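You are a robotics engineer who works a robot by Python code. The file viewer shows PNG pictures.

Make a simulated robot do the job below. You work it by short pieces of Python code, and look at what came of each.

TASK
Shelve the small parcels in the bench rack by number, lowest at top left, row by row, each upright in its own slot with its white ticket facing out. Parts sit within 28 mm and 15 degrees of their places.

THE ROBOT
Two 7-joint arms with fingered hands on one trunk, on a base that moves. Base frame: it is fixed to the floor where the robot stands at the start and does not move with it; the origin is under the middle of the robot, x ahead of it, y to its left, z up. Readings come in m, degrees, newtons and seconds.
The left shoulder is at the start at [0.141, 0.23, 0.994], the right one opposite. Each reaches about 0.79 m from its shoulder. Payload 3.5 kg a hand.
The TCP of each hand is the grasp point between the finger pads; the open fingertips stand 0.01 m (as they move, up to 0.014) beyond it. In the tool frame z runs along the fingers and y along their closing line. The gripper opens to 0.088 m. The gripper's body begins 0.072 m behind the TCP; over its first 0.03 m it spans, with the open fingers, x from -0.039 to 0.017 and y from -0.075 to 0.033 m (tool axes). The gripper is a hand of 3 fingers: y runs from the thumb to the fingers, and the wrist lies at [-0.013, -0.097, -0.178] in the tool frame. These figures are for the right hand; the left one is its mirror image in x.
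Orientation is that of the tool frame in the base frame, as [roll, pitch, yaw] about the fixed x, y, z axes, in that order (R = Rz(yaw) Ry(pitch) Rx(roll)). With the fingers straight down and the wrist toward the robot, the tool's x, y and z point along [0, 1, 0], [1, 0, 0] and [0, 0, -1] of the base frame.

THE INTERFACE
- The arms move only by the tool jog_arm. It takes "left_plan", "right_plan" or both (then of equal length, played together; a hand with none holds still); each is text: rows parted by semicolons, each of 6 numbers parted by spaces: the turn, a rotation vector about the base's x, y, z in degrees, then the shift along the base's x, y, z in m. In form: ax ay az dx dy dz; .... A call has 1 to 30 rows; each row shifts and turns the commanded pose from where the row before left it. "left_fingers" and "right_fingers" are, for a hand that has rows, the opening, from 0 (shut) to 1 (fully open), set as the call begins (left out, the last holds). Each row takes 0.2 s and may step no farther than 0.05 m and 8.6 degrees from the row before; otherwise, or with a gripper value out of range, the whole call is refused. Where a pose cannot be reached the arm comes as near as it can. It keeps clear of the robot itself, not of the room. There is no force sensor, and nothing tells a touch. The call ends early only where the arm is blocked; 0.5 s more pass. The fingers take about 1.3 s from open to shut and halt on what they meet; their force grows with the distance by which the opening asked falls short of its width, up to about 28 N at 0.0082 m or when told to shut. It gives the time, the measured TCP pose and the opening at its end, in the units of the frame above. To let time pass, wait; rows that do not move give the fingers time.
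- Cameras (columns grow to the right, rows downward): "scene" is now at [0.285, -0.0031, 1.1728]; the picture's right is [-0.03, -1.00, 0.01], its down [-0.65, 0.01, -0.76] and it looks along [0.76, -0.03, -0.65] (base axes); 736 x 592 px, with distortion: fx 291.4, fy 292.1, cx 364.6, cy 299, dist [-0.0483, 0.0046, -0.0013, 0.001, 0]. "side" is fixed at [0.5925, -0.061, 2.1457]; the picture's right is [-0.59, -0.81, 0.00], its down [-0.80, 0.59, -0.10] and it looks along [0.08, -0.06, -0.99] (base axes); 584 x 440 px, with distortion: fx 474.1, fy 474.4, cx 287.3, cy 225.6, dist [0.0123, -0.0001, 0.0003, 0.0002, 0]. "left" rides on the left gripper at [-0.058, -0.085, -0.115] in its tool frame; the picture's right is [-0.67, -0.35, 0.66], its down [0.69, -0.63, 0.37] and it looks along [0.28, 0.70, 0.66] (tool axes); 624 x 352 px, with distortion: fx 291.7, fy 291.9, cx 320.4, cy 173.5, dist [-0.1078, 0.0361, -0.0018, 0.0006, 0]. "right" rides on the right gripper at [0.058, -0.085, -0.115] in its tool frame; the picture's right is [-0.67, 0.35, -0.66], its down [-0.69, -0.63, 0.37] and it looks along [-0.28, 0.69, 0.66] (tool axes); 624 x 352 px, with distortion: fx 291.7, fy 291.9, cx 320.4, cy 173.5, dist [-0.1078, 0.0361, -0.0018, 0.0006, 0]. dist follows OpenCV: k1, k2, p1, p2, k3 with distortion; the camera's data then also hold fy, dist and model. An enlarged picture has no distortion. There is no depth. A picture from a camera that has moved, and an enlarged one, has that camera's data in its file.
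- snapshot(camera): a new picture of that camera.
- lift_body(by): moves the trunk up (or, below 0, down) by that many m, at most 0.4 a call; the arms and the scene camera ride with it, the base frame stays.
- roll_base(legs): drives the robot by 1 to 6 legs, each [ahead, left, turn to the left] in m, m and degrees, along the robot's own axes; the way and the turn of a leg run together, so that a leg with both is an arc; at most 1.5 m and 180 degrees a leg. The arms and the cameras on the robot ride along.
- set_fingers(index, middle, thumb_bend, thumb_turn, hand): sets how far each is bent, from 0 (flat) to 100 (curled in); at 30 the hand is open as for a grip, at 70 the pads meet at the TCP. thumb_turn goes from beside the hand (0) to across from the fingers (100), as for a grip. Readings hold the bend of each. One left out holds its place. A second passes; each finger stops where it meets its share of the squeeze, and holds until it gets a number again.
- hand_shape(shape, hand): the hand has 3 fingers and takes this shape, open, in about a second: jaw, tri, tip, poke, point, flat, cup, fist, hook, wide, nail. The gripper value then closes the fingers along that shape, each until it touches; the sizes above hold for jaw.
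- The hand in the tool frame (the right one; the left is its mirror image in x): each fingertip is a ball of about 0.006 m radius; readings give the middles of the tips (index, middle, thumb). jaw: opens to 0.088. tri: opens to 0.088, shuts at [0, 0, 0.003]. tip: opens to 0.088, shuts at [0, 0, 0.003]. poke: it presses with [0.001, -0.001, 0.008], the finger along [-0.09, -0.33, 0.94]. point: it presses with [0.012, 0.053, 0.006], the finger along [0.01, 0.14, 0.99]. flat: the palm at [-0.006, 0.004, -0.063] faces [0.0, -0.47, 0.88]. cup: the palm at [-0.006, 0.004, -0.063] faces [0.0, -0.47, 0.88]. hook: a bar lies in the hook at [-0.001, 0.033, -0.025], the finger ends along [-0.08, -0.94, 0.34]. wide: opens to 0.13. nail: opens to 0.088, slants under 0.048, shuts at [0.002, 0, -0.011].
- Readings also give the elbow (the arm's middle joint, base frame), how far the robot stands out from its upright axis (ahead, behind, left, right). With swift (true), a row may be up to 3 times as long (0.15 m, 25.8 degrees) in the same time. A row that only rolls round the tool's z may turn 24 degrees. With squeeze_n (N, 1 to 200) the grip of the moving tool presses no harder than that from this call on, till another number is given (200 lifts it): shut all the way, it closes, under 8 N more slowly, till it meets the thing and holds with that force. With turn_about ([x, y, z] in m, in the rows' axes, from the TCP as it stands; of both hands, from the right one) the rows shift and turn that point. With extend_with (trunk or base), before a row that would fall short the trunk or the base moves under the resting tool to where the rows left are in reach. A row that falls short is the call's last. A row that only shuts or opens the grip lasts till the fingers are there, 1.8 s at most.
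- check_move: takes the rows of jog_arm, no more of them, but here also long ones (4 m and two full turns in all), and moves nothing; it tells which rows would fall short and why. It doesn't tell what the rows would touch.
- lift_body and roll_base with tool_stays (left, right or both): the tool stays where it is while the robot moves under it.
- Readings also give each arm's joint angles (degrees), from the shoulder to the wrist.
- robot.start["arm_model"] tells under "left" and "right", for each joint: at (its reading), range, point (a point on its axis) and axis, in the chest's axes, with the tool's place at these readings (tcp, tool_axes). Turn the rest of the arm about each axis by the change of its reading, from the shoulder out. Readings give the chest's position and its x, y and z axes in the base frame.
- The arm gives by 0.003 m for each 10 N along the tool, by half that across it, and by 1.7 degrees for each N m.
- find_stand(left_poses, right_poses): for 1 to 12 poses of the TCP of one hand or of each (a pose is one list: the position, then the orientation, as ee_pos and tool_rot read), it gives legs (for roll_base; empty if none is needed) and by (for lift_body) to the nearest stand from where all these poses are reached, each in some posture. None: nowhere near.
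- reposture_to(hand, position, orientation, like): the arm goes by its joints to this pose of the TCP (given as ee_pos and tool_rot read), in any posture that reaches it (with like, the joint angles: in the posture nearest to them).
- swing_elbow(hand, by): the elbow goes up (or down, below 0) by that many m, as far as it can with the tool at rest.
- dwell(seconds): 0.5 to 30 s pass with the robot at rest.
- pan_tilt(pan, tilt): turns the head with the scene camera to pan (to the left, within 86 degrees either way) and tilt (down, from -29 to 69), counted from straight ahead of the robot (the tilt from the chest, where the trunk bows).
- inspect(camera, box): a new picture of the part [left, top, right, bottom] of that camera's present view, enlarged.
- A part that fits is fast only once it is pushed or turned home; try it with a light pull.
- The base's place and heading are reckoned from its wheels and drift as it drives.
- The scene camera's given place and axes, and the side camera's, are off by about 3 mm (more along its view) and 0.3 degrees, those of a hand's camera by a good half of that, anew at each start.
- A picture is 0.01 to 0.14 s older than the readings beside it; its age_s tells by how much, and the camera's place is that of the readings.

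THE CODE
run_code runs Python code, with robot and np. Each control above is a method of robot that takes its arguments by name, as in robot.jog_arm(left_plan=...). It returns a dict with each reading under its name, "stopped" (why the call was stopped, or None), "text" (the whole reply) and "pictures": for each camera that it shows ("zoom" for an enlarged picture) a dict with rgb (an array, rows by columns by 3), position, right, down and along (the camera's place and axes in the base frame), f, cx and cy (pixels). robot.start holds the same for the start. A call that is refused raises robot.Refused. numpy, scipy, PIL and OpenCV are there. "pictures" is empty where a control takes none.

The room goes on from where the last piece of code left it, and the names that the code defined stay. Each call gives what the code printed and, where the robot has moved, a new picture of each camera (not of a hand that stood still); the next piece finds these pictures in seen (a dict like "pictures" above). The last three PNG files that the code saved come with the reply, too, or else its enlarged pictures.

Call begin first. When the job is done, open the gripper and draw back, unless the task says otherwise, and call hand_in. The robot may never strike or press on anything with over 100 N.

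Request:
begin()

```text
The code runs in /workdir/runs/start0.
clock: 0.0
left_ee_pos: [0.4966, 0.1599, 1.1331]
left_tool_rot: [-179.9, 0.0, 90.1]
left_width: 0.0879
left_shape: jaw
left_bend: [30.0, 30.0, 30.0, 97.0]
left_fingertips: [[-0.005, 0.0485, 0.0014], [0.0093, 0.0502, 0.003], [-0.0004, -0.0503, 0.0017]]
left_joint angles: [146.8, 73.8, -68.5, 102.7, 144.7, -128.3, 108.7]
left_elbow: [0.3115, 0.408, 1.1671]
right_ee_pos: [0.3783, -0.145, 1.2108]
right_tool_rot: [-179.9, 0.0, 90.1]
right_width: 0.0876
right_shape: jaw
right_bend: [30.0, 30.0, 30.0, 97.0]
right_fingertips: [[0.0045, 0.0491, 0.0016], [-0.0092, 0.0505, 0.0038], [0.0002, -0.0496, 0.0004]]
right_joint angles: [170.2, 72.0, -74.4, 99.8, -123.5, 146.0, -169.6]
right_elbow: [0.252, -0.3911, 1.2275]
trunk travel left (down, up): [-0.075, 0.38]
robot x, y, heading: [0.0015, -0.0023, 0.1]
stands out: [0.56, 0.244, 0.475, 0.46]
chest position: [0.0844, 0.0011, 0.9778]
chest axes: [[0.9283, 0.0, -0.3719], [0.0, 1.0, -0.0001], [0.3719, 0.0001, 0.9283]]
head pan, tilt: [-2.0, 18.9]
at 0 s; pictures: scene, right, left, side
```

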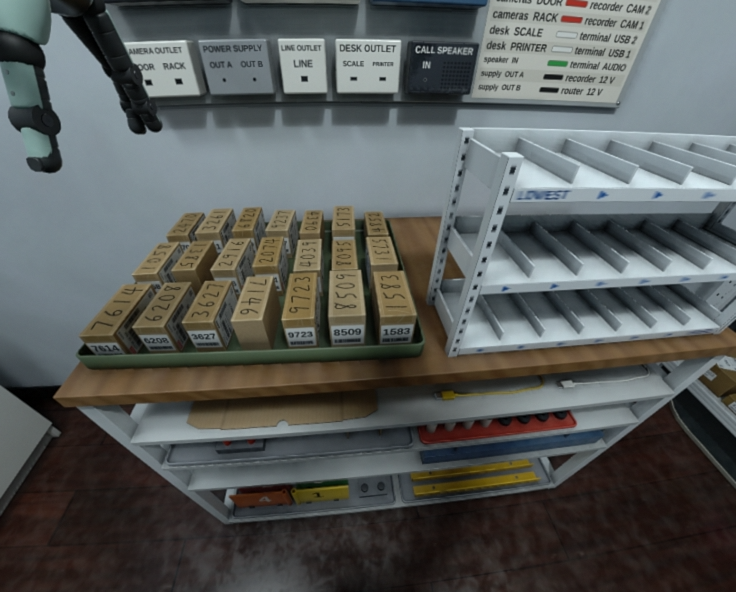

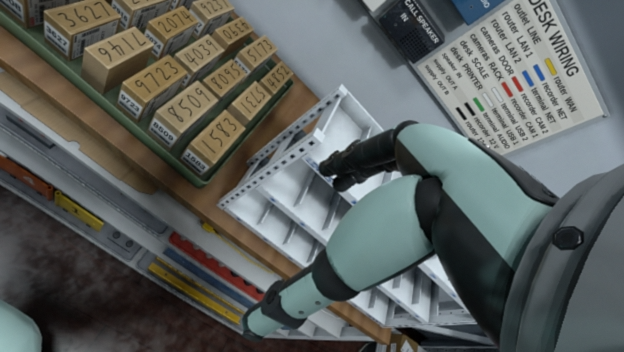

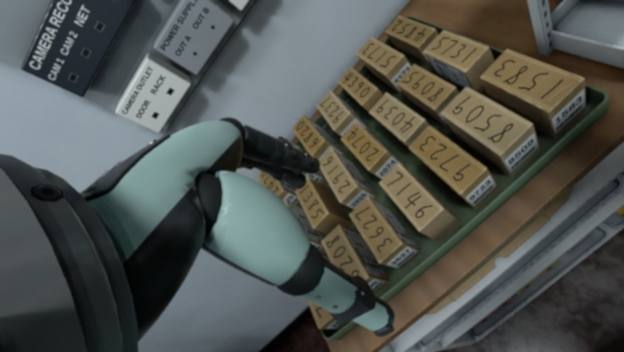

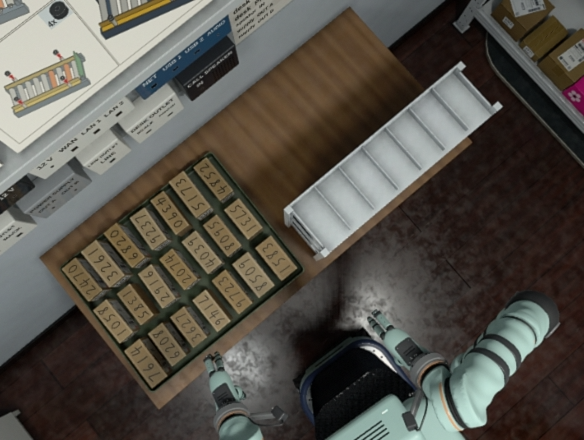

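```python
import cv2, json
from PIL import Image
print(robot.start.keys())
print(robot.start["arm_model"])
for k,v in robot.start['pictures'].items(): print(k,{a:b for a,b in v.items() if a!='rgb'})
r1=robot.inspect(camera="side",box=[50,140,310,400])
r2=robot.inspect(camera="scene",box=[70,190,440,380])
r3=robot.inspect(camera="side",box=[270,50,510,270])
print(r1['text'])
print({a:b for a,b in r1['pictures']['zoom'].items() if a!='rgb'}, r1['pictures']['zoom']['rgb'].shape)
```

```text
dict_keys(['stopped', 'text', 'clock', 'left_ee_pos', 'left_tool_rot', 'left_width', 'left_shape', 'left_bend', 'left_fingertips', 'left_joint angles', 'left_elbow', 'right_ee_pos', 'right_tool_rot', 'right_width', 'right_shape', 'right_bend', 'right_fingertips', 'right_joint angles', 'right_elbow', 'trunk travel left (down, up)', 'robot x, y, heading', 'stands out', 'chest position', 'chest axes', 'head pan, tilt', 'pictures', 'arm_model'])
{'left': {'at': [146.83, 73.75, -68.47, 102.71, 144.72, -128.32, 108.73], 'range': [[-66.0, 170.0], [-23.0, 147.0], [-147.0, 147.0], [2.0, 144.0], [-164.0, 164.0], [-164.0, 164.0], [-172.0, 172.0]], 'point': [[0.0356, 0.1729, 0.0001], [0.0464, 0.2295, 0.0351], [0.0733, 0.2892, 0.0973], [0.1396, 0.4071, 0.2615], [0.153, 0.3416, 0.3303], [0.162, 0.1728, 0.4263], [0.2091, 0.1728, 0.398]], 'axis': [[0.0013, -0.9553, -0.2956], [-0.8393, -0.1617, 0.5191], [-0.2986, -0.6609, -0.6886], [0.9475, -0.1185, -0.2971], [-0.0463, 0.8683, -0.4938], [-0.8512, 0.2772, -0.4457], [-0.8573, -0.0001, 0.5149]], 'slides': [False, False, False, False, False, False, False], 'tcp': [0.3184, 0.1601, 0.2978], 'tool_axes': [[-0.0007, 1.0, -0.0008], [0.9271, 0.0009, 0.3748], [0.3748, -0.0005, -0.9271]]}, 'right': {'at': [170.17, 72.0, -74.44, 99.81, -123.53, 145.96, -169.59], 'range':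 [[-66.0, 170.0], [-23.0, 147.0], [-147.0, 147.0], [2.0, 144.0], [-164.0, 164.0], [-164.0, 164.0], [-172.0, 172.0]], 'point': [[0.0356, -0.1731, 0.0001], [0.0389, -0.2288, 0.0378], [0.0475, -0.2842, 0.1087], [0.0637, -0.3911, 0.2919], [0.0523, -0.3255, 0.361], [0.0238, -0.1571, 0.4538], [0.0709, -0.157, 0.4255]], 'axis': [[-0.0012, -0.9554, 0.2955], [0.986, -0.0504, -0.159], [0.0951, -0.6131, 0.7843], [-0.9866, -0.163, -0.0077], [-0.1468, 0.8662, 0.4776], [0.3471, 0.8522, -0.3916], [0.8569, 0.001, -0.5156]], 'slides': [False, False, False, False, False, False, False], 'tcp': [0.1801, -0.1442, 0.3252], 'tool_axes': [[-0.001, 1.0, 0.0004], [0.9274, 0.0008, 0.3741], [0.3741, 0.0007, -0.9274]]}}
scene {'position': array([ 0.285 , -0.0031,  1.1728]), 'right': array([-0.0322, -0.9994,  0.013 ]), 'down': array([-0.6529,  0.0112, -0.7574]), 'along': array([ 0.7568, -0.0329, -0.6529]), 'f': 291.4, 'cx': 364.6, 'cy': 299.0, 'fy': 292.1, 'dist': array([-0.0483,  0.0046, -0.0013,  0.001 ,  0.    ]), 'model': 'radial', 'age_s': 0.085}
right {'position': array([ 0.2934, -0.0865,  1.3248]), 'right': array([ 0.3503, -0.6711,  0.6534]), 'down': array([-0.6298, -0.6851, -0.366 ]), 'along': array([ 0.6932, -0.2833, -0.6627]), 'f': 291.7, 'cx': 320.4, 'cy': 173.5, 'fy': 291.9, 'dist': array([-0.1078,  0.0361, -0.0018,  0.0006,  0.    ]), 'model': 'radial', 'age_s': 0.076}
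left {'position': array([0.4118, 0.1021, 1.25  ]), 'right': array([-0.3485, -0.6709, -0.6545]), 'down': array([-0.6303,  0.6846, -0.3663]), 'along': array([ 0.6938,  0.2849, -0.6614]), 'f': 291.7, 'cx': 320.4, 'cy': 173.5, 'fy': 291.9, 'dist': array([-0.1078,  0.0361, -0.0018,  0.0006,  0.    ]), 'model': 'radial', 'age_s': 0.09}
side {'position': array([ 0.5925, -0.061 ,  2.1457]), 'right': array([-0.5907, -0.8069,  0.    ]), 'down': array([-0.8027,  0.5877, -0.1012]), 'along': array([ 0.0816, -0.0598, -0.9949]), 'f': 474.1, 'cx': 287.3, 'cy': 225.6, 'fy': 474.4, 'dist': array([ 0.0123, -0.0001,  0.0003,  0.0002,  0.    ]), 'model': 'radial', 'age_s': 0.082}
1.71 times; it has an f, cx and cy of its own
{'position': array([ 0.5925, -0.061 ,  2.1457]), 'right': array([-0.5907, -0.8069,  0.    ]), 'down': array([-0.8027,  0.5877, -0.1012]), 'along': array([ 0.0816, -0.0598, -0.9949]), 'f': 809.1, 'cx': 474.4, 'cy': 145.9, 'age_s': 0.082} (443, 584, 3)
at 0 s; pictures: 002_zoom.png, 003_zoom.png, 004_zoom.png
```

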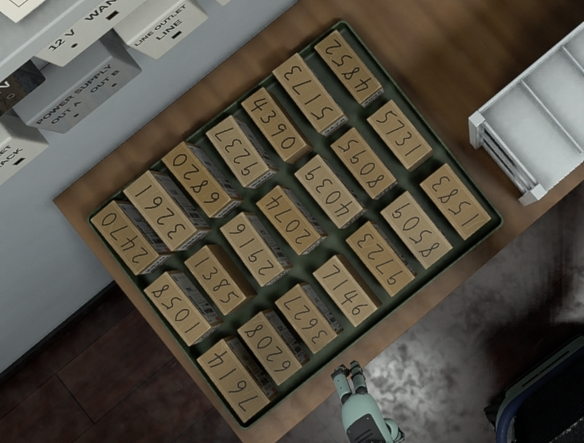

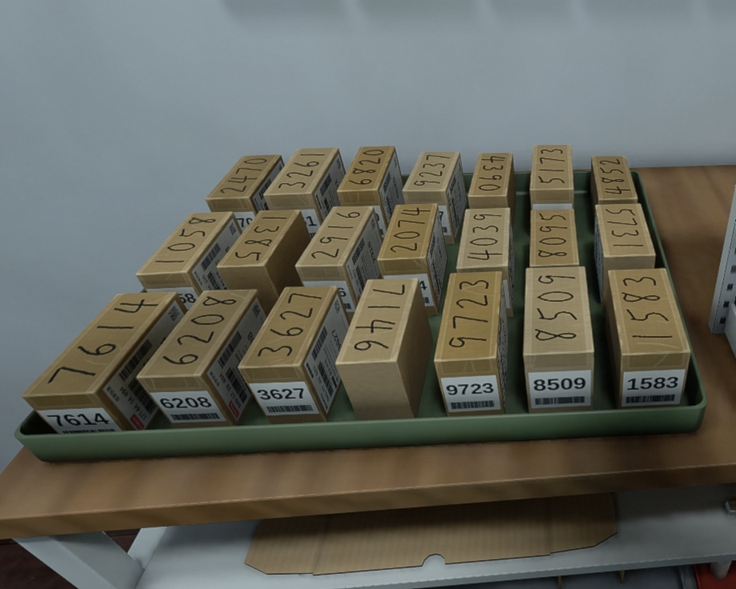

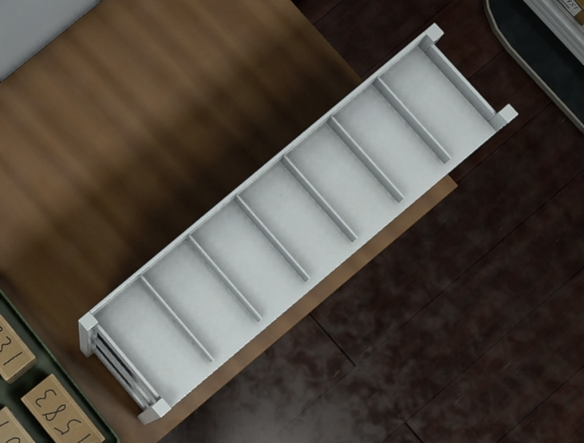

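```python
Z={}
Z['a']=robot.inspect(camera="side",box=[55,220,185,320])
Z['b']=robot.inspect(camera="side",box=[130,145,260,245])
Z['c']=robot.inspect(camera="side",box=[170,200,300,300])
```

```text
at 0 s; pictures: 005_zoom.png, 006_zoom.png, 007_zoom.png
```

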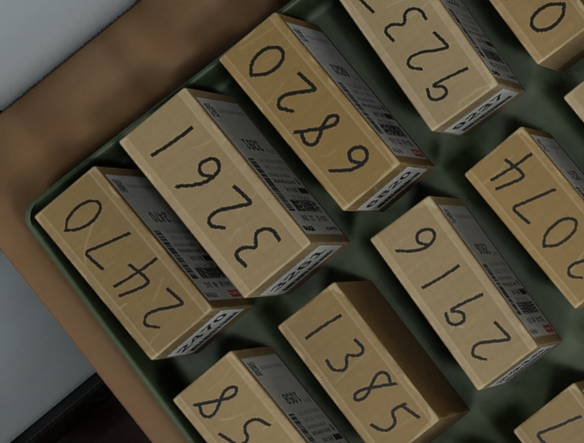

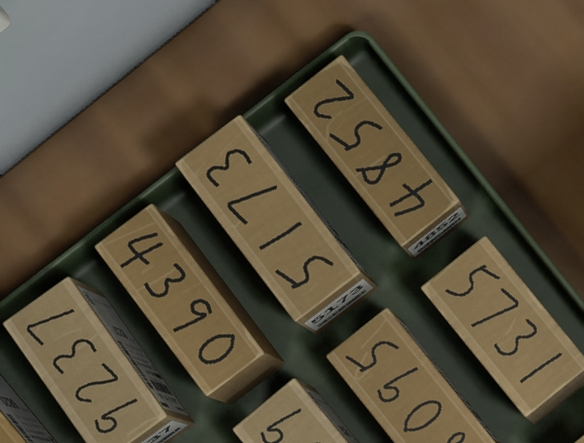

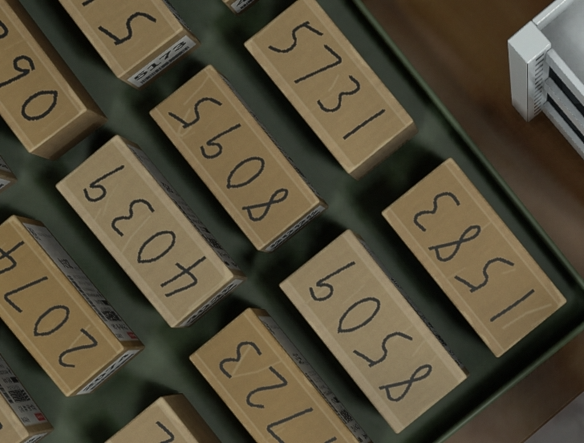

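```python
Z['d']=robot.inspect(camera="scene",box=[120,195,280,310])
Z['e']=robot.inspect(camera="scene",box=[260,195,420,310])
Z['f']=robot.inspect(camera="scene",box=[420,110,736,370])
```

```text
at 0 s; pictures: 008_zoom.png, 009_zoom.png, 010_zoom.png
```

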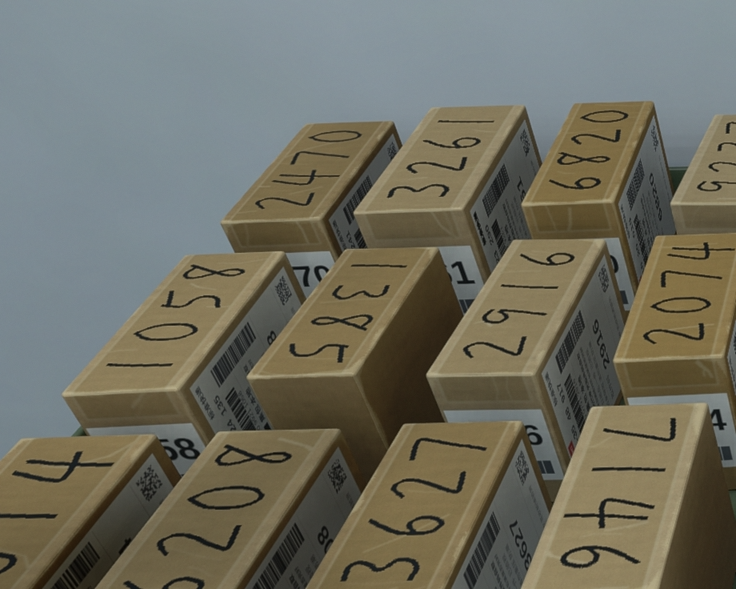

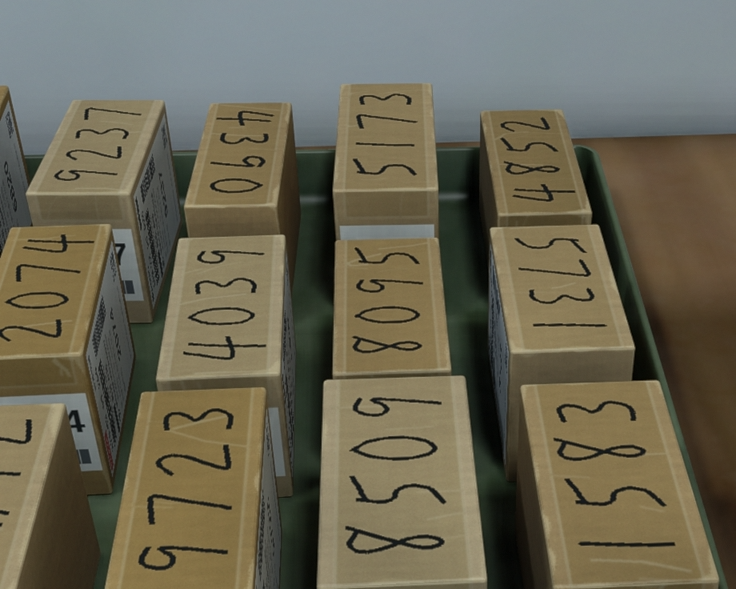

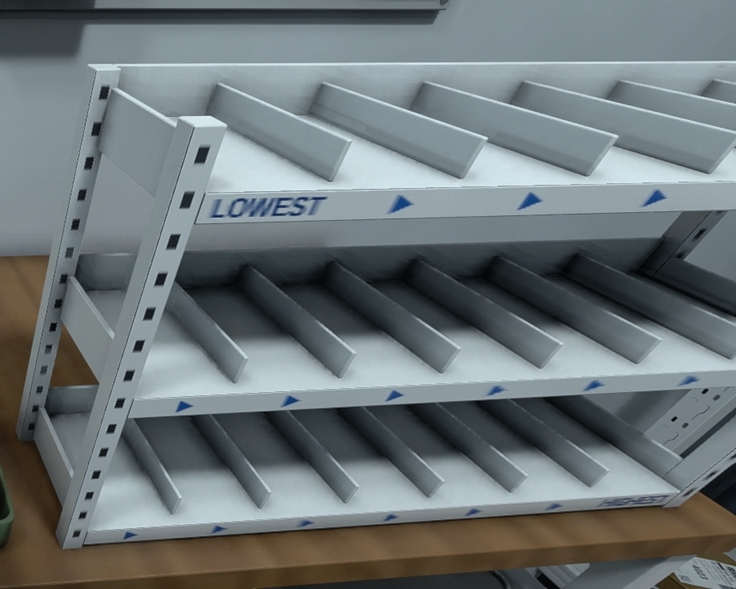

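```python
from scipy.spatial.transform import Rotation as Rot
from scipy.optimize import least_squares
np.set_printoptions(precision=4,suppress=True,linewidth=160)
def cam_R(c): return np.array([c['right'],c['down'],c['along']],float)
def cam_K(c): return np.array([[c['f'],0,c['cx']],[0,c.get('fy',c['f']),c['cy']],[0,0,1]],float)
def cam_D(c): return np.array(c.get('dist',np.zeros(5)),float)
def ray(c,u,v):
    p=cv2.undistortPointsIter(np.array([[[u,v]]],float),cam_K(c),cam_D(c),None,None,(3,50,1e-9))[0,0]
    d=cam_R(c).T@np.array([p[0],p[1],1.]); return np.array(c['position'],float),d/np.linalg.norm(d)
def proj(c,P):
    P=np.atleast_2d(np.array(P,float)); Q=(P-c['position'])@cam_R(c).T
    x=Q[:,0]/Q[:,2]; y=Q[:,1]/Q[:,2]; k1,k2,p1,p2,k3=cam_D(c); r2=x*x+y*y
    s=1+k1*r2+k2*r2**2+k3*r2**3
    xd=x*s+2*p1*x*y+p2*(r2+2*x*x); yd=y*s+p1*(r2+2*y*y)+2*p2*x*y
    K=cam_K(c); return np.stack([K[0,0]*xd+K[0,2],K[1,1]*yd+K[1,2]],1)
def tri(*obs):
    A=np.zeros((3,3));b=np.zeros(3);rs=[]
    for c,u,v in obs:
        o,d=ray(c,u,v);M=np.eye(3)-np.outer(d,d);A+=M;b+=M@o;rs.append((o,M))
    P=np.linalg.solve(A,b); return P,max(np.linalg.norm(M@(P-o)) for o,M in rs)
def onplane(c,u,v,val,ax=2):
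    o,d=ray(c,u,v); return o+d*(val-o[ax])/d[ax]
zz=lambda r:r['pictures']['zoom']
S0=robot.start['pictures']
# rack: divider front top corners & post tops
sideR=zz(r3); scR=zz(Z['f'])
for name,a,b in [('d1 front top',(212,359),(351,141)),('d2',(260,318),(488,139)),('d3',(308,279),(617,137)),('d1 back top',(141,276),(218,83)),('d2b',(190,236),(323,82)),('d3b',(237,196),(425,82)),('d4b',(284,156),(526,81)),('post FL',(159,408),(200,122)),('post BL',(88,321),(104,66))]:
    print(name,*tri((sideR,*a),(scR,*b)))
sideT=zz(r1); scT=zz(r2)
for name,a,b in [('1583 FL',(466,240),(619,353)),('1583 FR',(490,219),(690,352)),('1583 BR',(446,163),(665,269)),('1583 BL',(420,184),(607,270)),('7614 FL',(243,418),(23,393)),('7614 FR',(268,399),(97,391)),('7614 BL',(196,361),(119,294)),('2470 BL',(97,222),(241,156)),('4852 BR',(335,30),(625,156))]:
    print(name,*tri((sideT,*a),(scT,*b)))
```

```text
d1 front top [ 0.59   -0.2356  1.0891] 0.001780628399378369
d2 [ 0.5945 -0.3067  1.089 ] 0.00232739054082217
d3 [ 0.598  -0.3763  1.0893] 0.0019485494540284537
d1 back top [ 0.7122 -0.2267  1.0896] 0.000692352759315511
d2b [ 0.7165 -0.2978  1.0898] 0.00023517993868048078
d3b [ 0.7216 -0.3688  1.0892] 0.0007668927792997214
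d4b [ 0.7266 -0.4404  1.0893] 0.001501424033226781
post FL [ 0.5816 -0.1547  1.0992] 0.001529219666419268
post BL [ 0.7051 -0.1484  1.0997] 0.0011314071053532858
1583 FL [ 0.5856 -0.0384  0.8813] 0.0013328613898768535
1583 FR [ 0.5892 -0.0906  0.8785] 0.0016020916064049674
1583 BR [ 0.7008 -0.0865  0.8772] 0.0013299455178576475
1583 BL [ 0.6983 -0.0335  0.8783] 0.0005370628716388092
7614 FL [0.5682 0.3976 0.8659] 0.00016488293269544175
7614 FR [0.57   0.3496 0.8642] 0.0015498855594242137
7614 BL [0.6842 0.4043 0.8658] 0.003843660808451593
2470 BL [0.949  0.4075 0.8764] 0.0014866183705676652
4852 BR [ 0.9832 -0.0705  0.8607] 0.0030558277764280543
at 0 s; pictures: none, as the robot has not moved
```

```python
r=robot.pan_tilt(pan=-42,tilt=8)
print(r['text'])
Z['g']=robot.snapshot(camera='scene')
Z['h']=robot.inspect(camera='scene',box=[150,170,400,470])
Z['i']=robot.inspect(camera='scene',box=[340,170,590,420])
```

```text
clock: 1.5
left_ee_pos: [0.4969, 0.1596, 1.133]
left_tool_rot: [-179.9, 0.0, 90.1]
left_width: 0.0879
left_shape: jaw
left_bend: [30.0, 30.0, 30.0, 97.0]
left_fingertips: [[-0.005, 0.0485, 0.0014], [0.0093, 0.0502, 0.003], [-0.0004, -0.0503, 0.0017]]
left_joint angles: [146.8, 73.7, -68.5, 102.6, 144.7, -128.3, 108.7]
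left_elbow: [0.3115, 0.408, 1.1671]
right_ee_pos: [0.3786, -0.1453, 1.2109]
right_tool_rot: [-179.8, 0.0, 90.1]
right_width: 0.0876
right_shape: jaw
right_bend: [30.0, 30.0, 30.0, 97.0]
right_fingertips: [[0.0045, 0.0491, 0.0016], [-0.0092, 0.0505, 0.0038], [0.0002, -0.0496, 0.0004]]
right_joint angles: [170.2, 72.0, -74.5, 99.7, -123.5, 146.0, -169.7]
right_elbow: [0.252, -0.3911, 1.2275]
trunk travel left (down, up): [-0.075, 0.38]
robot x, y, heading: [0.0015, -0.0023, 0.1]
stands out: [0.561, 0.244, 0.475, 0.46]
chest position: [0.0844, 0.001, 0.9778]
chest axes: [[0.9283, 0.0, -0.3719], [0.0, 1.0, -0.0001], [0.3719, 0.0, 0.9283]]
head pan, tilt: [-41.9, 8.1]
at 1 s; pictures: scene, side, 013_zoom.png, 014_zoom.png
```

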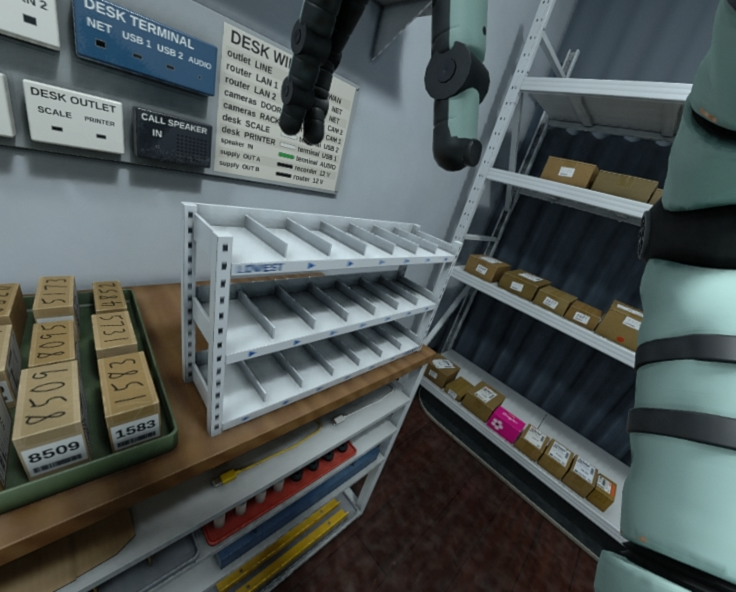

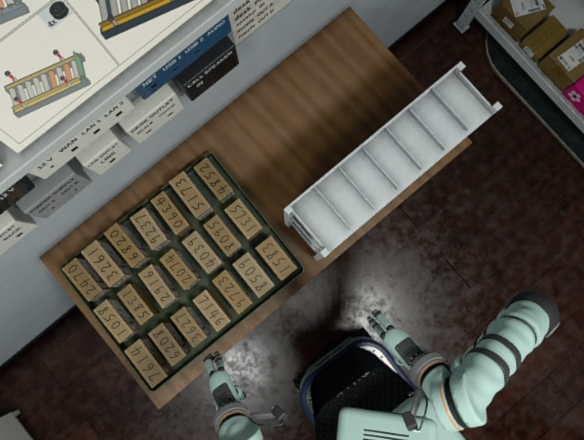

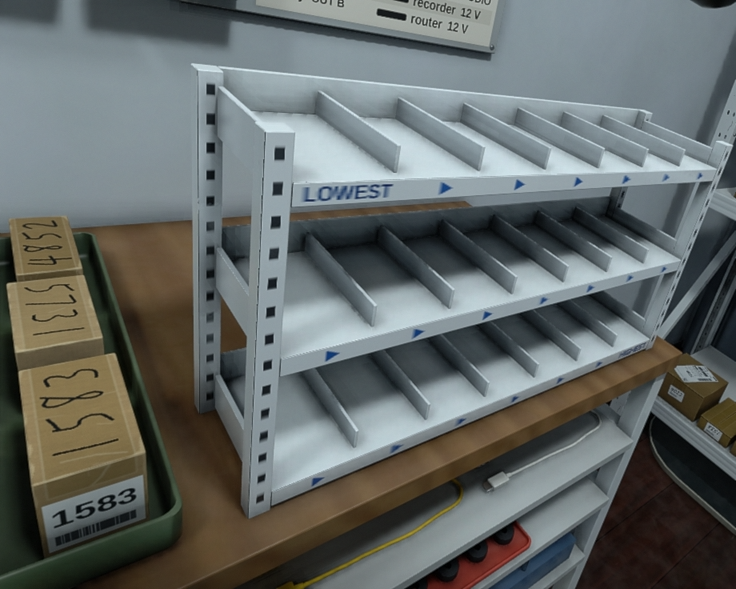

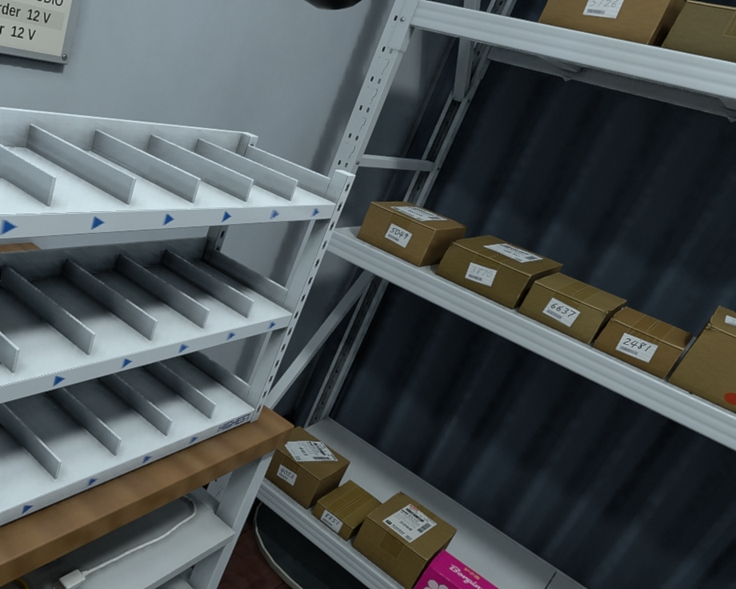

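```python
H=zz(Z['h'])
# rack frame: u depth (into rack), v along row (to the right); origin = virtual divider 0 at front end of dividers
def rk(p,u,v,z):
    ox,oy,a=p[:3]; return np.array([ox+u*np.cos(a)+v*np.sin(a), oy+u*np.sin(a)-v*np.cos(a), z])
obs=[]
for i,q in enumerate([(399,148),(484,148),(550,149),(603,150),(647,151),(684,151)]): obs.append((H,q,i+1,2,0,1))
for i,q in enumerate([(397,171),(481,168),(547,167),(600,165)]): obs.append((H,q,i+1,2,0,0))
for i,q in enumerate([(376,305),(454,290),(517,277),(568,267),(611,258),(647,250)]): obs.append((H,q,i+1,1,0,1))
for i,q in enumerate([(374,325),(451,307),(514,293)]): obs.append((H,q,i+1,1,0,0))
for i,q in enumerate([(358,430),(431,404),(490,382),(539,363),(580,347),(616,334)]): obs.append((H,q,i+1,0,0,1))
for i,q in enumerate([(356,446),(428,419),(487,396)]): obs.append((H,q,i+1,0,0,0))
for i,q in enumerate([(320,91),(401,98),(466,104),(520,109),(565,112),(605,116)]): obs.append((H,q,i+1,2,1,1))
for i,q in enumerate([(212,359),(260,318),(308,279),(355,239),(402,199),(449,160)]): obs.append((sideR,q,i+1,2,0,1))
for i,q in enumerate([(141,276),(190,236),(237,196),(284,156),(332,117),(379,77)]): obs.append((sideR,q,i+1,2,1,1))
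def res(p):
    o=[]
    for c,q,i,row,bk,top in obs:
        P=rk(p,bk*p[4],i*p[3],p[5+row]+top*p[8]); o+=list(proj(c,P)[0]-q)
    return np.array(o)
s=least_squares(res,[0.585,-0.165,0.06,0.071,0.12,0.82,0.94,1.06,0.025]); RP=s.x; print(RP,np.degrees(RP[2]),np.abs(s.fun).max(),s.fun.std())
def to_rk(P,p=None):
    p=RP if p is None else p
    d=np.array(P)[:2]-p[:2];a=p[2]; return np.array([d[0]*np.cos(a)+d[1]*np.sin(a),d[0]*np.sin(a)-d[1]*np.cos(a),P[2]])
def on_u(c,uu,vv,uval):
    o,d=ray(c,uu,vv); a=to_rk(o); b=to_rk(o+d); t=(uval-a[0])/(b[0]-a[0]); return a+(b-a)*t
for n,q,z in [('top front edge',(293,183),RP[7]),('top front edge R',(715,170),RP[7]),('mid front edge',(281,361),RP[6]),('bot front edge',(271,491),RP[5])]:
    print(n,to_rk(onplane(H,*q,z)))
uf=to_rk(onplane(H,293,183,RP[7]))[0]
for n,q in [('top lip bottom',(292,209)),('mid lip bottom',(281,375)),('bot lip',(271,504))]: print(n,on_u(H,*q,uf))
print('post',to_rk(onplane(H,267,133,1.0992)),to_rk(onplane(H,296,133,1.0992)),to_rk(onplane(H,250,517,0.80)))
for q in [(139,414),(161,397),(171,408),(150,425),(80,320),(430,24),(442,33),(497,112),(508,104),(517,114)]: print(q,to_rk(onplane(sideR,*q,1.0992)))
print('bench',tri((sideR,457,184),(zz(Z['i']),293,420)))
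```

```text
[ 0.5849 -0.165   0.0638  0.071   0.1238  0.8211  0.946   1.0713  0.0164] 3.6526309179458005 2.6589534805477797 1.0187079475200247
top front edge [-0.0143 -0.0021  1.0713]
top front edge R [-0.0205  0.4737  1.0713]
mid front edge [-0.0143 -0.0022  0.946 ]
bot front edge [-0.0108 -0.0018  0.8211]
top lip bottom [-0.0143 -0.0017  1.0552]
mid lip bottom [-0.0143 -0.0016  0.9341]
bot lip [-0.0143 -0.0026  0.8111]
post [-0.0119 -0.0162  1.0992] [-0.0107 -0.0008  1.0992] [-0.0093 -0.0153  0.8   ]
(139, 414) [ 0.0071 -0.0329  1.0992]
(161, 397) [ 0.0058 -0.0024  1.0992]
(171, 408) [-0.0103 -0.0018  1.0992]
(150, 425) [-0.0098 -0.0314  1.0992]
(80, 320) [ 0.128  -0.016   1.0992]
(430, 24) [0.1337 0.5083 1.0992]
(442, 33) [0.117  0.5117 1.0992]
(497, 112) [0.0082 0.4972 1.0992]
(508, 104) [0.0071 0.513  1.0992]
(517, 114) [-0.008   0.5129  1.0992]
bench (array([ 0.5841, -0.7177,  0.8025]), np.float64(0.00039908099985323786))
at 1 s; pictures: none, as the robot has not moved
```

```python
import time
AM=robot.start['arm_model']
def fk(hand,q):
    m=AM[hand]; R=np.eye(3); t=np.zeros(3); pts=[]
    for i in range(7):
        a=np.array(m['axis'][i]);a=a/np.linalg.norm(a);p=np.array(m['point'][i]); pts.append(R@p+t)
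        Ri=Rot.from_rotvec(a*np.radians(q[i]-m['at'][i])).as_matrix()
        t=t+R@(p-Ri@p); R=R@Ri
    return R@np.array(m['tcp'])+t, R@np.array(m['tool_axes']).T, pts
CH_P=np.array(r['chest position']); CH_R=np.array(r['chest axes']).T
def toolR(tilt,yaw=0,hand='right'):
    # tilt below horizontal, camera up
    R0=np.array([[0,0,1],[0,-1,0],[1,0,0]],float).T if hand=='right' else np.array([[0,0,-1],[0,1,0],[1,0,0]],float).T
    return Rot.from_euler('z',yaw,degrees=True).as_matrix()@Rot.from_euler('y',tilt,degrees=True).as_matrix()@R0
def rpy(R): return list(Rot.from_matrix(R).as_euler('xyz',degrees=True))
def Rof(e): return Rot.from_euler('xyz',e,degrees=True).as_matrix()
def ik(hand,P,R,q0,chp=None,w=0.0005):
    chp=CH_P if chp is None else chp
    Pc=CH_R.T@(np.array(P)-chp); Rc=CH_R.T@R; rg=np.array(AM[hand]['range'])
    def f(q):
        p,Rr,_=fk(hand,q); return np.r_[(p-Pc),0.2*Rot.from_matrix(Rr@Rc.T).as_rotvec(),w*np.radians(q-q0)]
    s=least_squares(f,np.clip(q0,rg[:,0]+1,rg[:,1]-1),bounds=(rg[:,0],rg[:,1]))
    return s.x,np.linalg.norm(s.fun[:6]),CH_R@fk(hand,s.x)[2][3]+chp
rng=np.random.default_rng(0)
rg=np.array(AM['right']['range'])
for P in [(0.5,-0.3,0.98)]:
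    for k in range(16):
        q0=np.r_[rng.uniform(0,90),rng.uniform(10,60),rng.uniform(-40,40),80,rng.uniform(-160,160,3)]
        q,e,el=ik('right',P,toolR(20),q0); 
        if e<0.002: print(q.round(0),round(e,4),el)
print(rpy(toolR(20)))
print(onplane(S0['side'],15,415,0.0),onplane(S0['side'],15,415,0.8),onplane(S0['side'],487,50,0.1),onplane(S0['side'],560,170,0.1),onplane(S0['side'],335,345,0.25))
```

```text
[np.float64(180.0), np.float64(-70.0), np.float64(0.0)]
[0.8008 1.2536 0.    ] [0.7231 0.7635 0.8   ] [ 0.8699 -1.3751  0.1   ] [ 0.2535 -1.2898  0.1   ] [ 0.2589 -0.0483  0.25  ]
at 1 s; pictures: none, as the robot has not moved
```

```python
for P in [(0.62,-0.3,0.98),(0.7,-0.3,0.87),(0.7,-0.45,0.87),(0.7,-0.15,0.87),(0.7,-0.3,1.12)]:
    print(P)
    for k in range(12):
        q0=np.r_[rng.uniform(0,90),rng.uniform(10,60),rng.uniform(-40,40),80,rng.uniform(-160,160,3)]
        q,e,el=ik('right',P,toolR(20),q0,w=1e-5); 
        if e<0.002: print('  ',q.round(0),round(e,4),el)
print(robot.find_stand(right_poses=[[0.6,-0.2,1.12]+rpy(toolR(20)),[0.63,-0.63,0.86]+rpy(toolR(20)),[0.6,-0.2,0.86]+rpy(toolR(20)),[0.63,-0.63,1.12]+rpy(toolR(20))])['text'])
```

```text
(0.62, -0.3, 0.98)
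   [  63.   10.    8.  126.   97.  123. -132.] 0.0 [ 0.3564 -0.2362  0.7588]
   [  63.   32.   -4.  126.   34. -146.  169.] 0.0 [ 0.361  -0.3385  0.7911]
   [ -18.  147.   41.  120. -162.  101.  -13.] 0.0 [ 0.2819 -0.3937  1.1649]
   [ 165.   66. -147.  127. -164.  100.   -4.] 0.0009 [ 0.3006 -0.3787  1.2017]
   [  74.   66.  -32.  127.   79. -158. -140.] 0.0 [ 0.3476 -0.4504  0.9229]
   [ 70. -13.  24. 126. -22. -98. 104.] 0.0 [ 0.3414 -0.1215  0.7752]
   [ 75. -21.  32. 127. -29. -87.  93.] 0.0 [ 0.3329 -0.0791  0.7971]
   [  63.   17.    4.  126.   97.  131. -131.] 0.0 [ 0.359  -0.2715  0.7646]
   [  63.   32.   -5.  126.   35. -146.  170.] 0.0 [ 0.3609 -0.3412  0.7927]
   [  63.   33.   -5.  126.   36. -147.  172.] 0.0 [ 0.3609 -0.3453  0.7952]
   [ 165.   66. -147.  127. -164.  100.   -4.] 0.0009 [ 0.3006 -0.3787  1.2017]
   [  63.   16.    4.  126.   11. -130.  143.] 0.0 [ 0.3588 -0.2669  0.7636]
(0.7, -0.3, 0.87)
   [  61.  -13.   26.  107.  109.   72. -108.] 0.0 [ 0.3123 -0.1356  0.7422]
   [  59.  -10.   24.  107.  109.   74. -107.] 0.0 [ 0.3127 -0.148   0.7375]
   [ 54.   9.   6. 107. -13. -93. 138.] 0.0 [ 0.3194 -0.2426  0.7261]
   [ 54.  10.   5. 107. -12. -95. 139.] 0.0 [ 0.3201 -0.2501  0.7269]
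   [ 68. -22.  40. 107. -38. -60. 100.] 0.0 [ 0.3119 -0.0875  0.7699]
   [  97.   69.  -82.  108.   56. -118. -137.] 0.0 [ 0.3704 -0.4328  0.9881]
   [ 54.  19.  -2. 107. 113. 102. -94.] 0.0 [ 0.3247 -0.2904  0.7363]
   [  62.  -15.   29.  107.  109.   69. -109.] 0.0 [ 0.312  -0.1241  0.7475]
   [ 67. -22.  39. 107. -38. -61. 100.] 0.0 [ 0.3119 -0.0896  0.7684]
   [  55.   26.   -8.  107.    4. -108.  159.] 0.0 [ 0.3292 -0.3228  0.7502]
(0.7, -0.45, 0.87)
   [ 46.  53.  -4. 102. 147.  91. -72.] 0.0 [ 0.2818 -0.4478  0.8062]
   [ 49.  65. -16. 102. 153.  91. -59.] 0.0 [ 0.2784 -0.4798  0.8564]
   [  52.   20.   24.  102.  135.   79. -104.] 0.0 [ 0.3133 -0.3117  0.7332]
   [114. -10. 112. 104. 156.  39. 172.] 0.0 [ 0.4111 -0.0927  0.9493]
   [ 58.   9.  36. 103.  -6. -72. 105.] 0.0 [ 0.3319 -0.2507  0.7363]
   [ 50.  24.  20. 102.   3. -82. 127.] 0.0 [ 0.3075 -0.3329  0.7367]
   [ 64.  81. -46. 103. 164.  89. -38.] 0.0 [ 0.2834 -0.5005  0.9456]
   [ 46.  41.   6. 102.  14. -88. 148.] 0.0 [ 0.2892 -0.4083  0.77  ]
   [  57.   77.  -34.  103.   34.  -90. -171.] 0.0 [ 0.2804 -0.4978  0.9162]
(0.7, -0.15, 0.87)
   [ 135.   36. -126.   98. -164.  110.   -2.] 0.0 [ 0.4217 -0.2443  1.105 ]
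   [ 64.   7. -18.  96.  93. 117. -92.] 0.0 [ 0.3513 -0.2092  0.7552]
   [ 62. -23.  11.  96.  84.  79. -91.] 0.0 [ 0.2912 -0.0798  0.7593]
   [ 62. -23.  11.  96. -51. -79. 134.] 0.0 [ 0.2912 -0.0798  0.7593]
   [ 61. -12.  -0.  96. -36. -94. 145.] 0.0 [ 0.3122 -0.1282  0.7456]
   [ 147.   24. -145.   97. -141.   89.   17.] 0.0 [ 0.3971 -0.1745  1.1438]
   [ 61. -16.   4.  96. -42. -88. 141.] 0.0 [ 0.3041 -0.1101  0.749 ]
   [ 62. -23.  11.  96.  84.  79. -91.] 0.0 [ 0.2912 -0.0798  0.7593]
   [  70.   22.  -33.   97.   19. -134. -169.] 0.0 [ 0.3839 -0.2678  0.7942]
   [  86.   38.  -58.   98.   58. -149. -134.] 0.0 [ 0.4196 -0.3169  0.8856]
   [ 136.   36. -127.   98. -162.  109.   -1.] 0.0 [ 0.4206 -0.2405  1.1082]
(0.7, -0.3, 1.12)
   [102.  63. -40.  98. 147. 137. -92.] 0.0 [ 0.3898 -0.4044  1.0178]
   [  92.   45.  -15.   97.  120.  141. -117.] 0.0 [ 0.4203 -0.3514  0.9478]
   [  93.   10.   19.   97.   -7. -114.  122.] 0.0 [ 0.433  -0.1941  0.8982]
   [  92.   44.  -14.   97.   48. -141.  172.] 0.0 [ 0.4215 -0.3477  0.9449]
   [  93.   12.   17.   97.   98.  117. -133.] 0.0 [ 0.4341 -0.2055  0.8975]
   [  91.   43.  -12.   97.  117.  141. -119.] 0.0 [ 0.4233 -0.3421  0.9405]
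   [109. -13.  51.  98. -44. -81.  91.] 0.0 [ 0.3996 -0.073   0.9477]
   [  91.   19.   10.   97.    7. -124.  135.] 0.0 [ 0.4358 -0.2379  0.8992]
   [117. -18.  63.  98. -52. -72.  84.] 0.0 [ 0.3853 -0.0487  0.9737]
   [102.  -6.  38.  98. -32. -94. 100.] 0.0 [ 0.4154 -0.1119  0.9212]
   [  99.   59.  -33.   98.   67. -139. -172.] 0.0 [ 0.3978 -0.3955  1.0003]
   [112. -15.  55.  98. -47. -78.  88.] 0.0 [ 0.3945 -0.0633  0.9568]
legs: []
by: 0.0
at 1 s; pictures: scene, side
```

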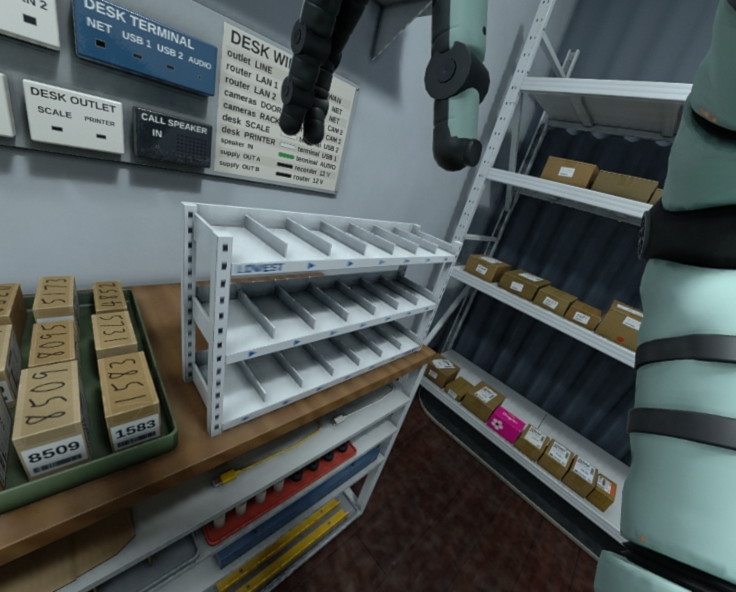

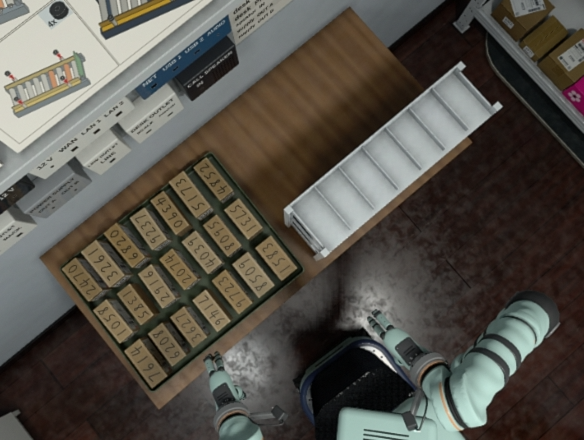

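```python
def save(name,img): Image.fromarray(np.ascontiguousarray(img)).save(name)
KF=[S0['scene']]
r=robot.pan_tilt(pan=85,tilt=25); a=robot.snapshot(camera='scene')['pictures']['scene']
r=robot.pan_tilt(pan=-85,tilt=25); b=robot.snapshot(camera='scene')['pictures']['scene']
save('l.png',a['rgb']);save('r.png',b['rgb'])
r=robot.pan_tilt(pan=0,tilt=12)
KF.append(robot.snapshot(camera='scene')['pictures']['scene'])
```

```text
at 9 s; pictures: scene, side, l.png, r.png
```

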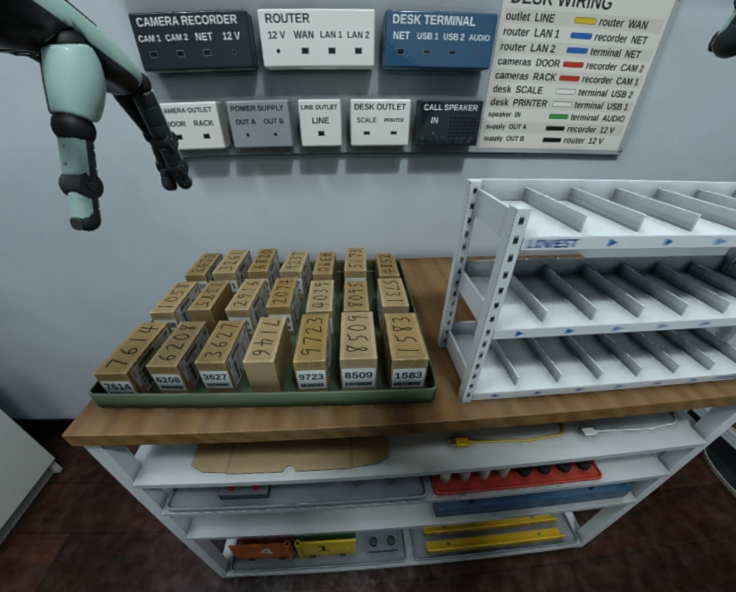

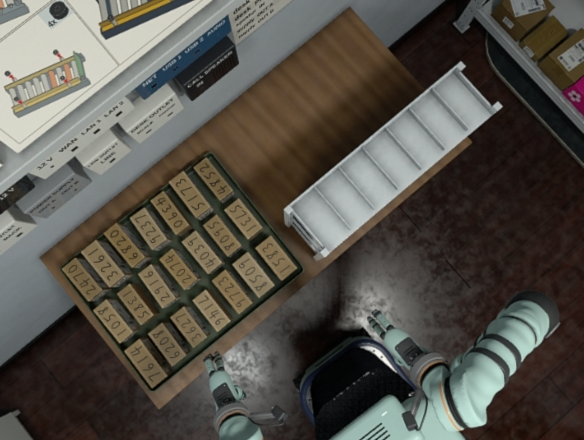

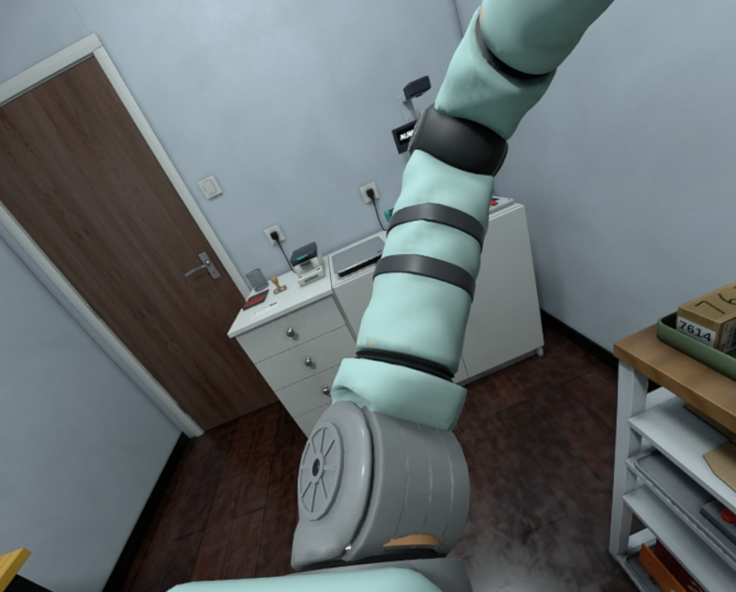

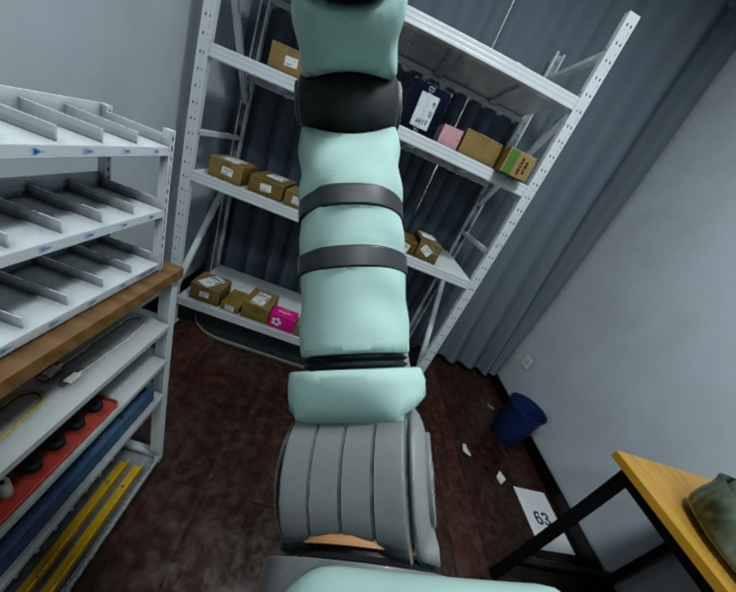

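```python
ft=onplane(b,493,575,0.0);print('foot',ft)
for z in (0.7,0.75,0.8): print(z,onplane(b,615,453,z),onplane(b,735,585,z),onplane(a,27,550,z))
print('cabinet',onplane(a,543,355,0),onplane(a,465,385,0),onplane(a,308,440,0), 'shelving',onplane(b,420,372,0),onplane(b,300,365,0))
print('wall',onplane(a,185,435,0),onplane(a,105,590,0),onplane(b,497,378,0),onplane(b,560,500,0))
```

```text
foot [-0.7797 -0.6693  0.    ]
0.7 [-0.8147 -0.7664  0.7   ] [-0.9068 -0.4353  0.7   ] [-0.8941  0.5023  0.7   ]
0.75 [-0.712  -0.6983  0.75  ] [-0.7949 -0.4006  0.75  ] [-0.7834  0.4609  0.75  ]
0.8 [-0.6094 -0.6302  0.8   ] [-0.6829 -0.3659  0.8   ] [-0.6727  0.4195  0.8   ]
cabinet [0.8174 1.2132 0.    ] [0.3925 1.2105 0.    ] [-0.5083  1.2202  0.    ] shelving [-0.5556 -1.8287  0.    ] [ 0.2662 -1.4494  0.    ]
wall [-1.539   1.6343  0.    ] [-1.5255  0.7426  0.    ] [-1.3259 -2.1547  0.    ] [-1.3723 -1.1281  0.    ]
at 9 s; pictures: none, as the robot has not moved
```

```python
def snap(c='scene'): return robot.snapshot(camera=c)['pictures'][c]
KF=[]
def kf(tag):
    c=snap(); c['tag']=tag; KF.append(c); return c
for p,t in [(0,12),(-25,12),(25,15)]:
    robot.pan_tilt(pan=p,tilt=t); kf('base0')
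r=robot.lift_body(by=0.2); print(r['text'])
for p,t in [(25,35),(-25,30),(0,32)]:
    robot.pan_tilt(pan=p,tilt=t); kf('base0')
TOPZ=[zz(robot.inspect(camera='scene',box=bx)) for bx in ([100,150,280,350],[250,150,430,350])]
```

```text
clock: 15.8
left_ee_pos: [0.4984, 0.1611, 1.332]
left_tool_rot: [-179.6, 0.0, 89.9]
left_width: 0.0879
left_shape: jaw
left_bend: [30.0, 30.0, 30.0, 97.0]
left_fingertips: [[-0.005, 0.0485, 0.0014], [0.0093, 0.0502, 0.003], [-0.0004, -0.0503, 0.0017]]
left_joint angles: [126.9, 65.8, -77.9, 91.5, 129.9, -107.8, 88.9]
left_elbow: [0.2437, 0.3924, 1.3988]
right_ee_pos: [0.3799, -0.1434, 1.4094]
right_tool_rot: [-179.8, 0.1, 90.1]
right_width: 0.0877
right_shape: jaw
right_bend: [30.0, 30.0, 30.0, 97.0]
right_fingertips: [[0.0045, 0.0491, 0.0016], [-0.0092, 0.0505, 0.0038], [0.0002, -0.0496, 0.0004]]
right_joint angles: [147.9, 69.5, -83.2, 96.8, -111.1, 120.7, -161.1]
right_elbow: [0.1763, -0.3899, 1.4557]
trunk travel left (down, up): [-0.275, 0.18]
robot x, y, heading: [0.0015, -0.0023, 0.1]
stands out: [0.562, 0.23, 0.456, 0.454]
chest position: [0.0005, -0.0008, 1.199]
chest axes: [[0.9958, 0.0, -0.0911], [0.0, 1.0, -0.0001], [0.0911, 0.0001, 0.9958]]
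head pan, tilt: [25.0, 15.0]
at 20 s; pictures: scene, right, left, side, 038_zoom.png, 039_zoom.png
```

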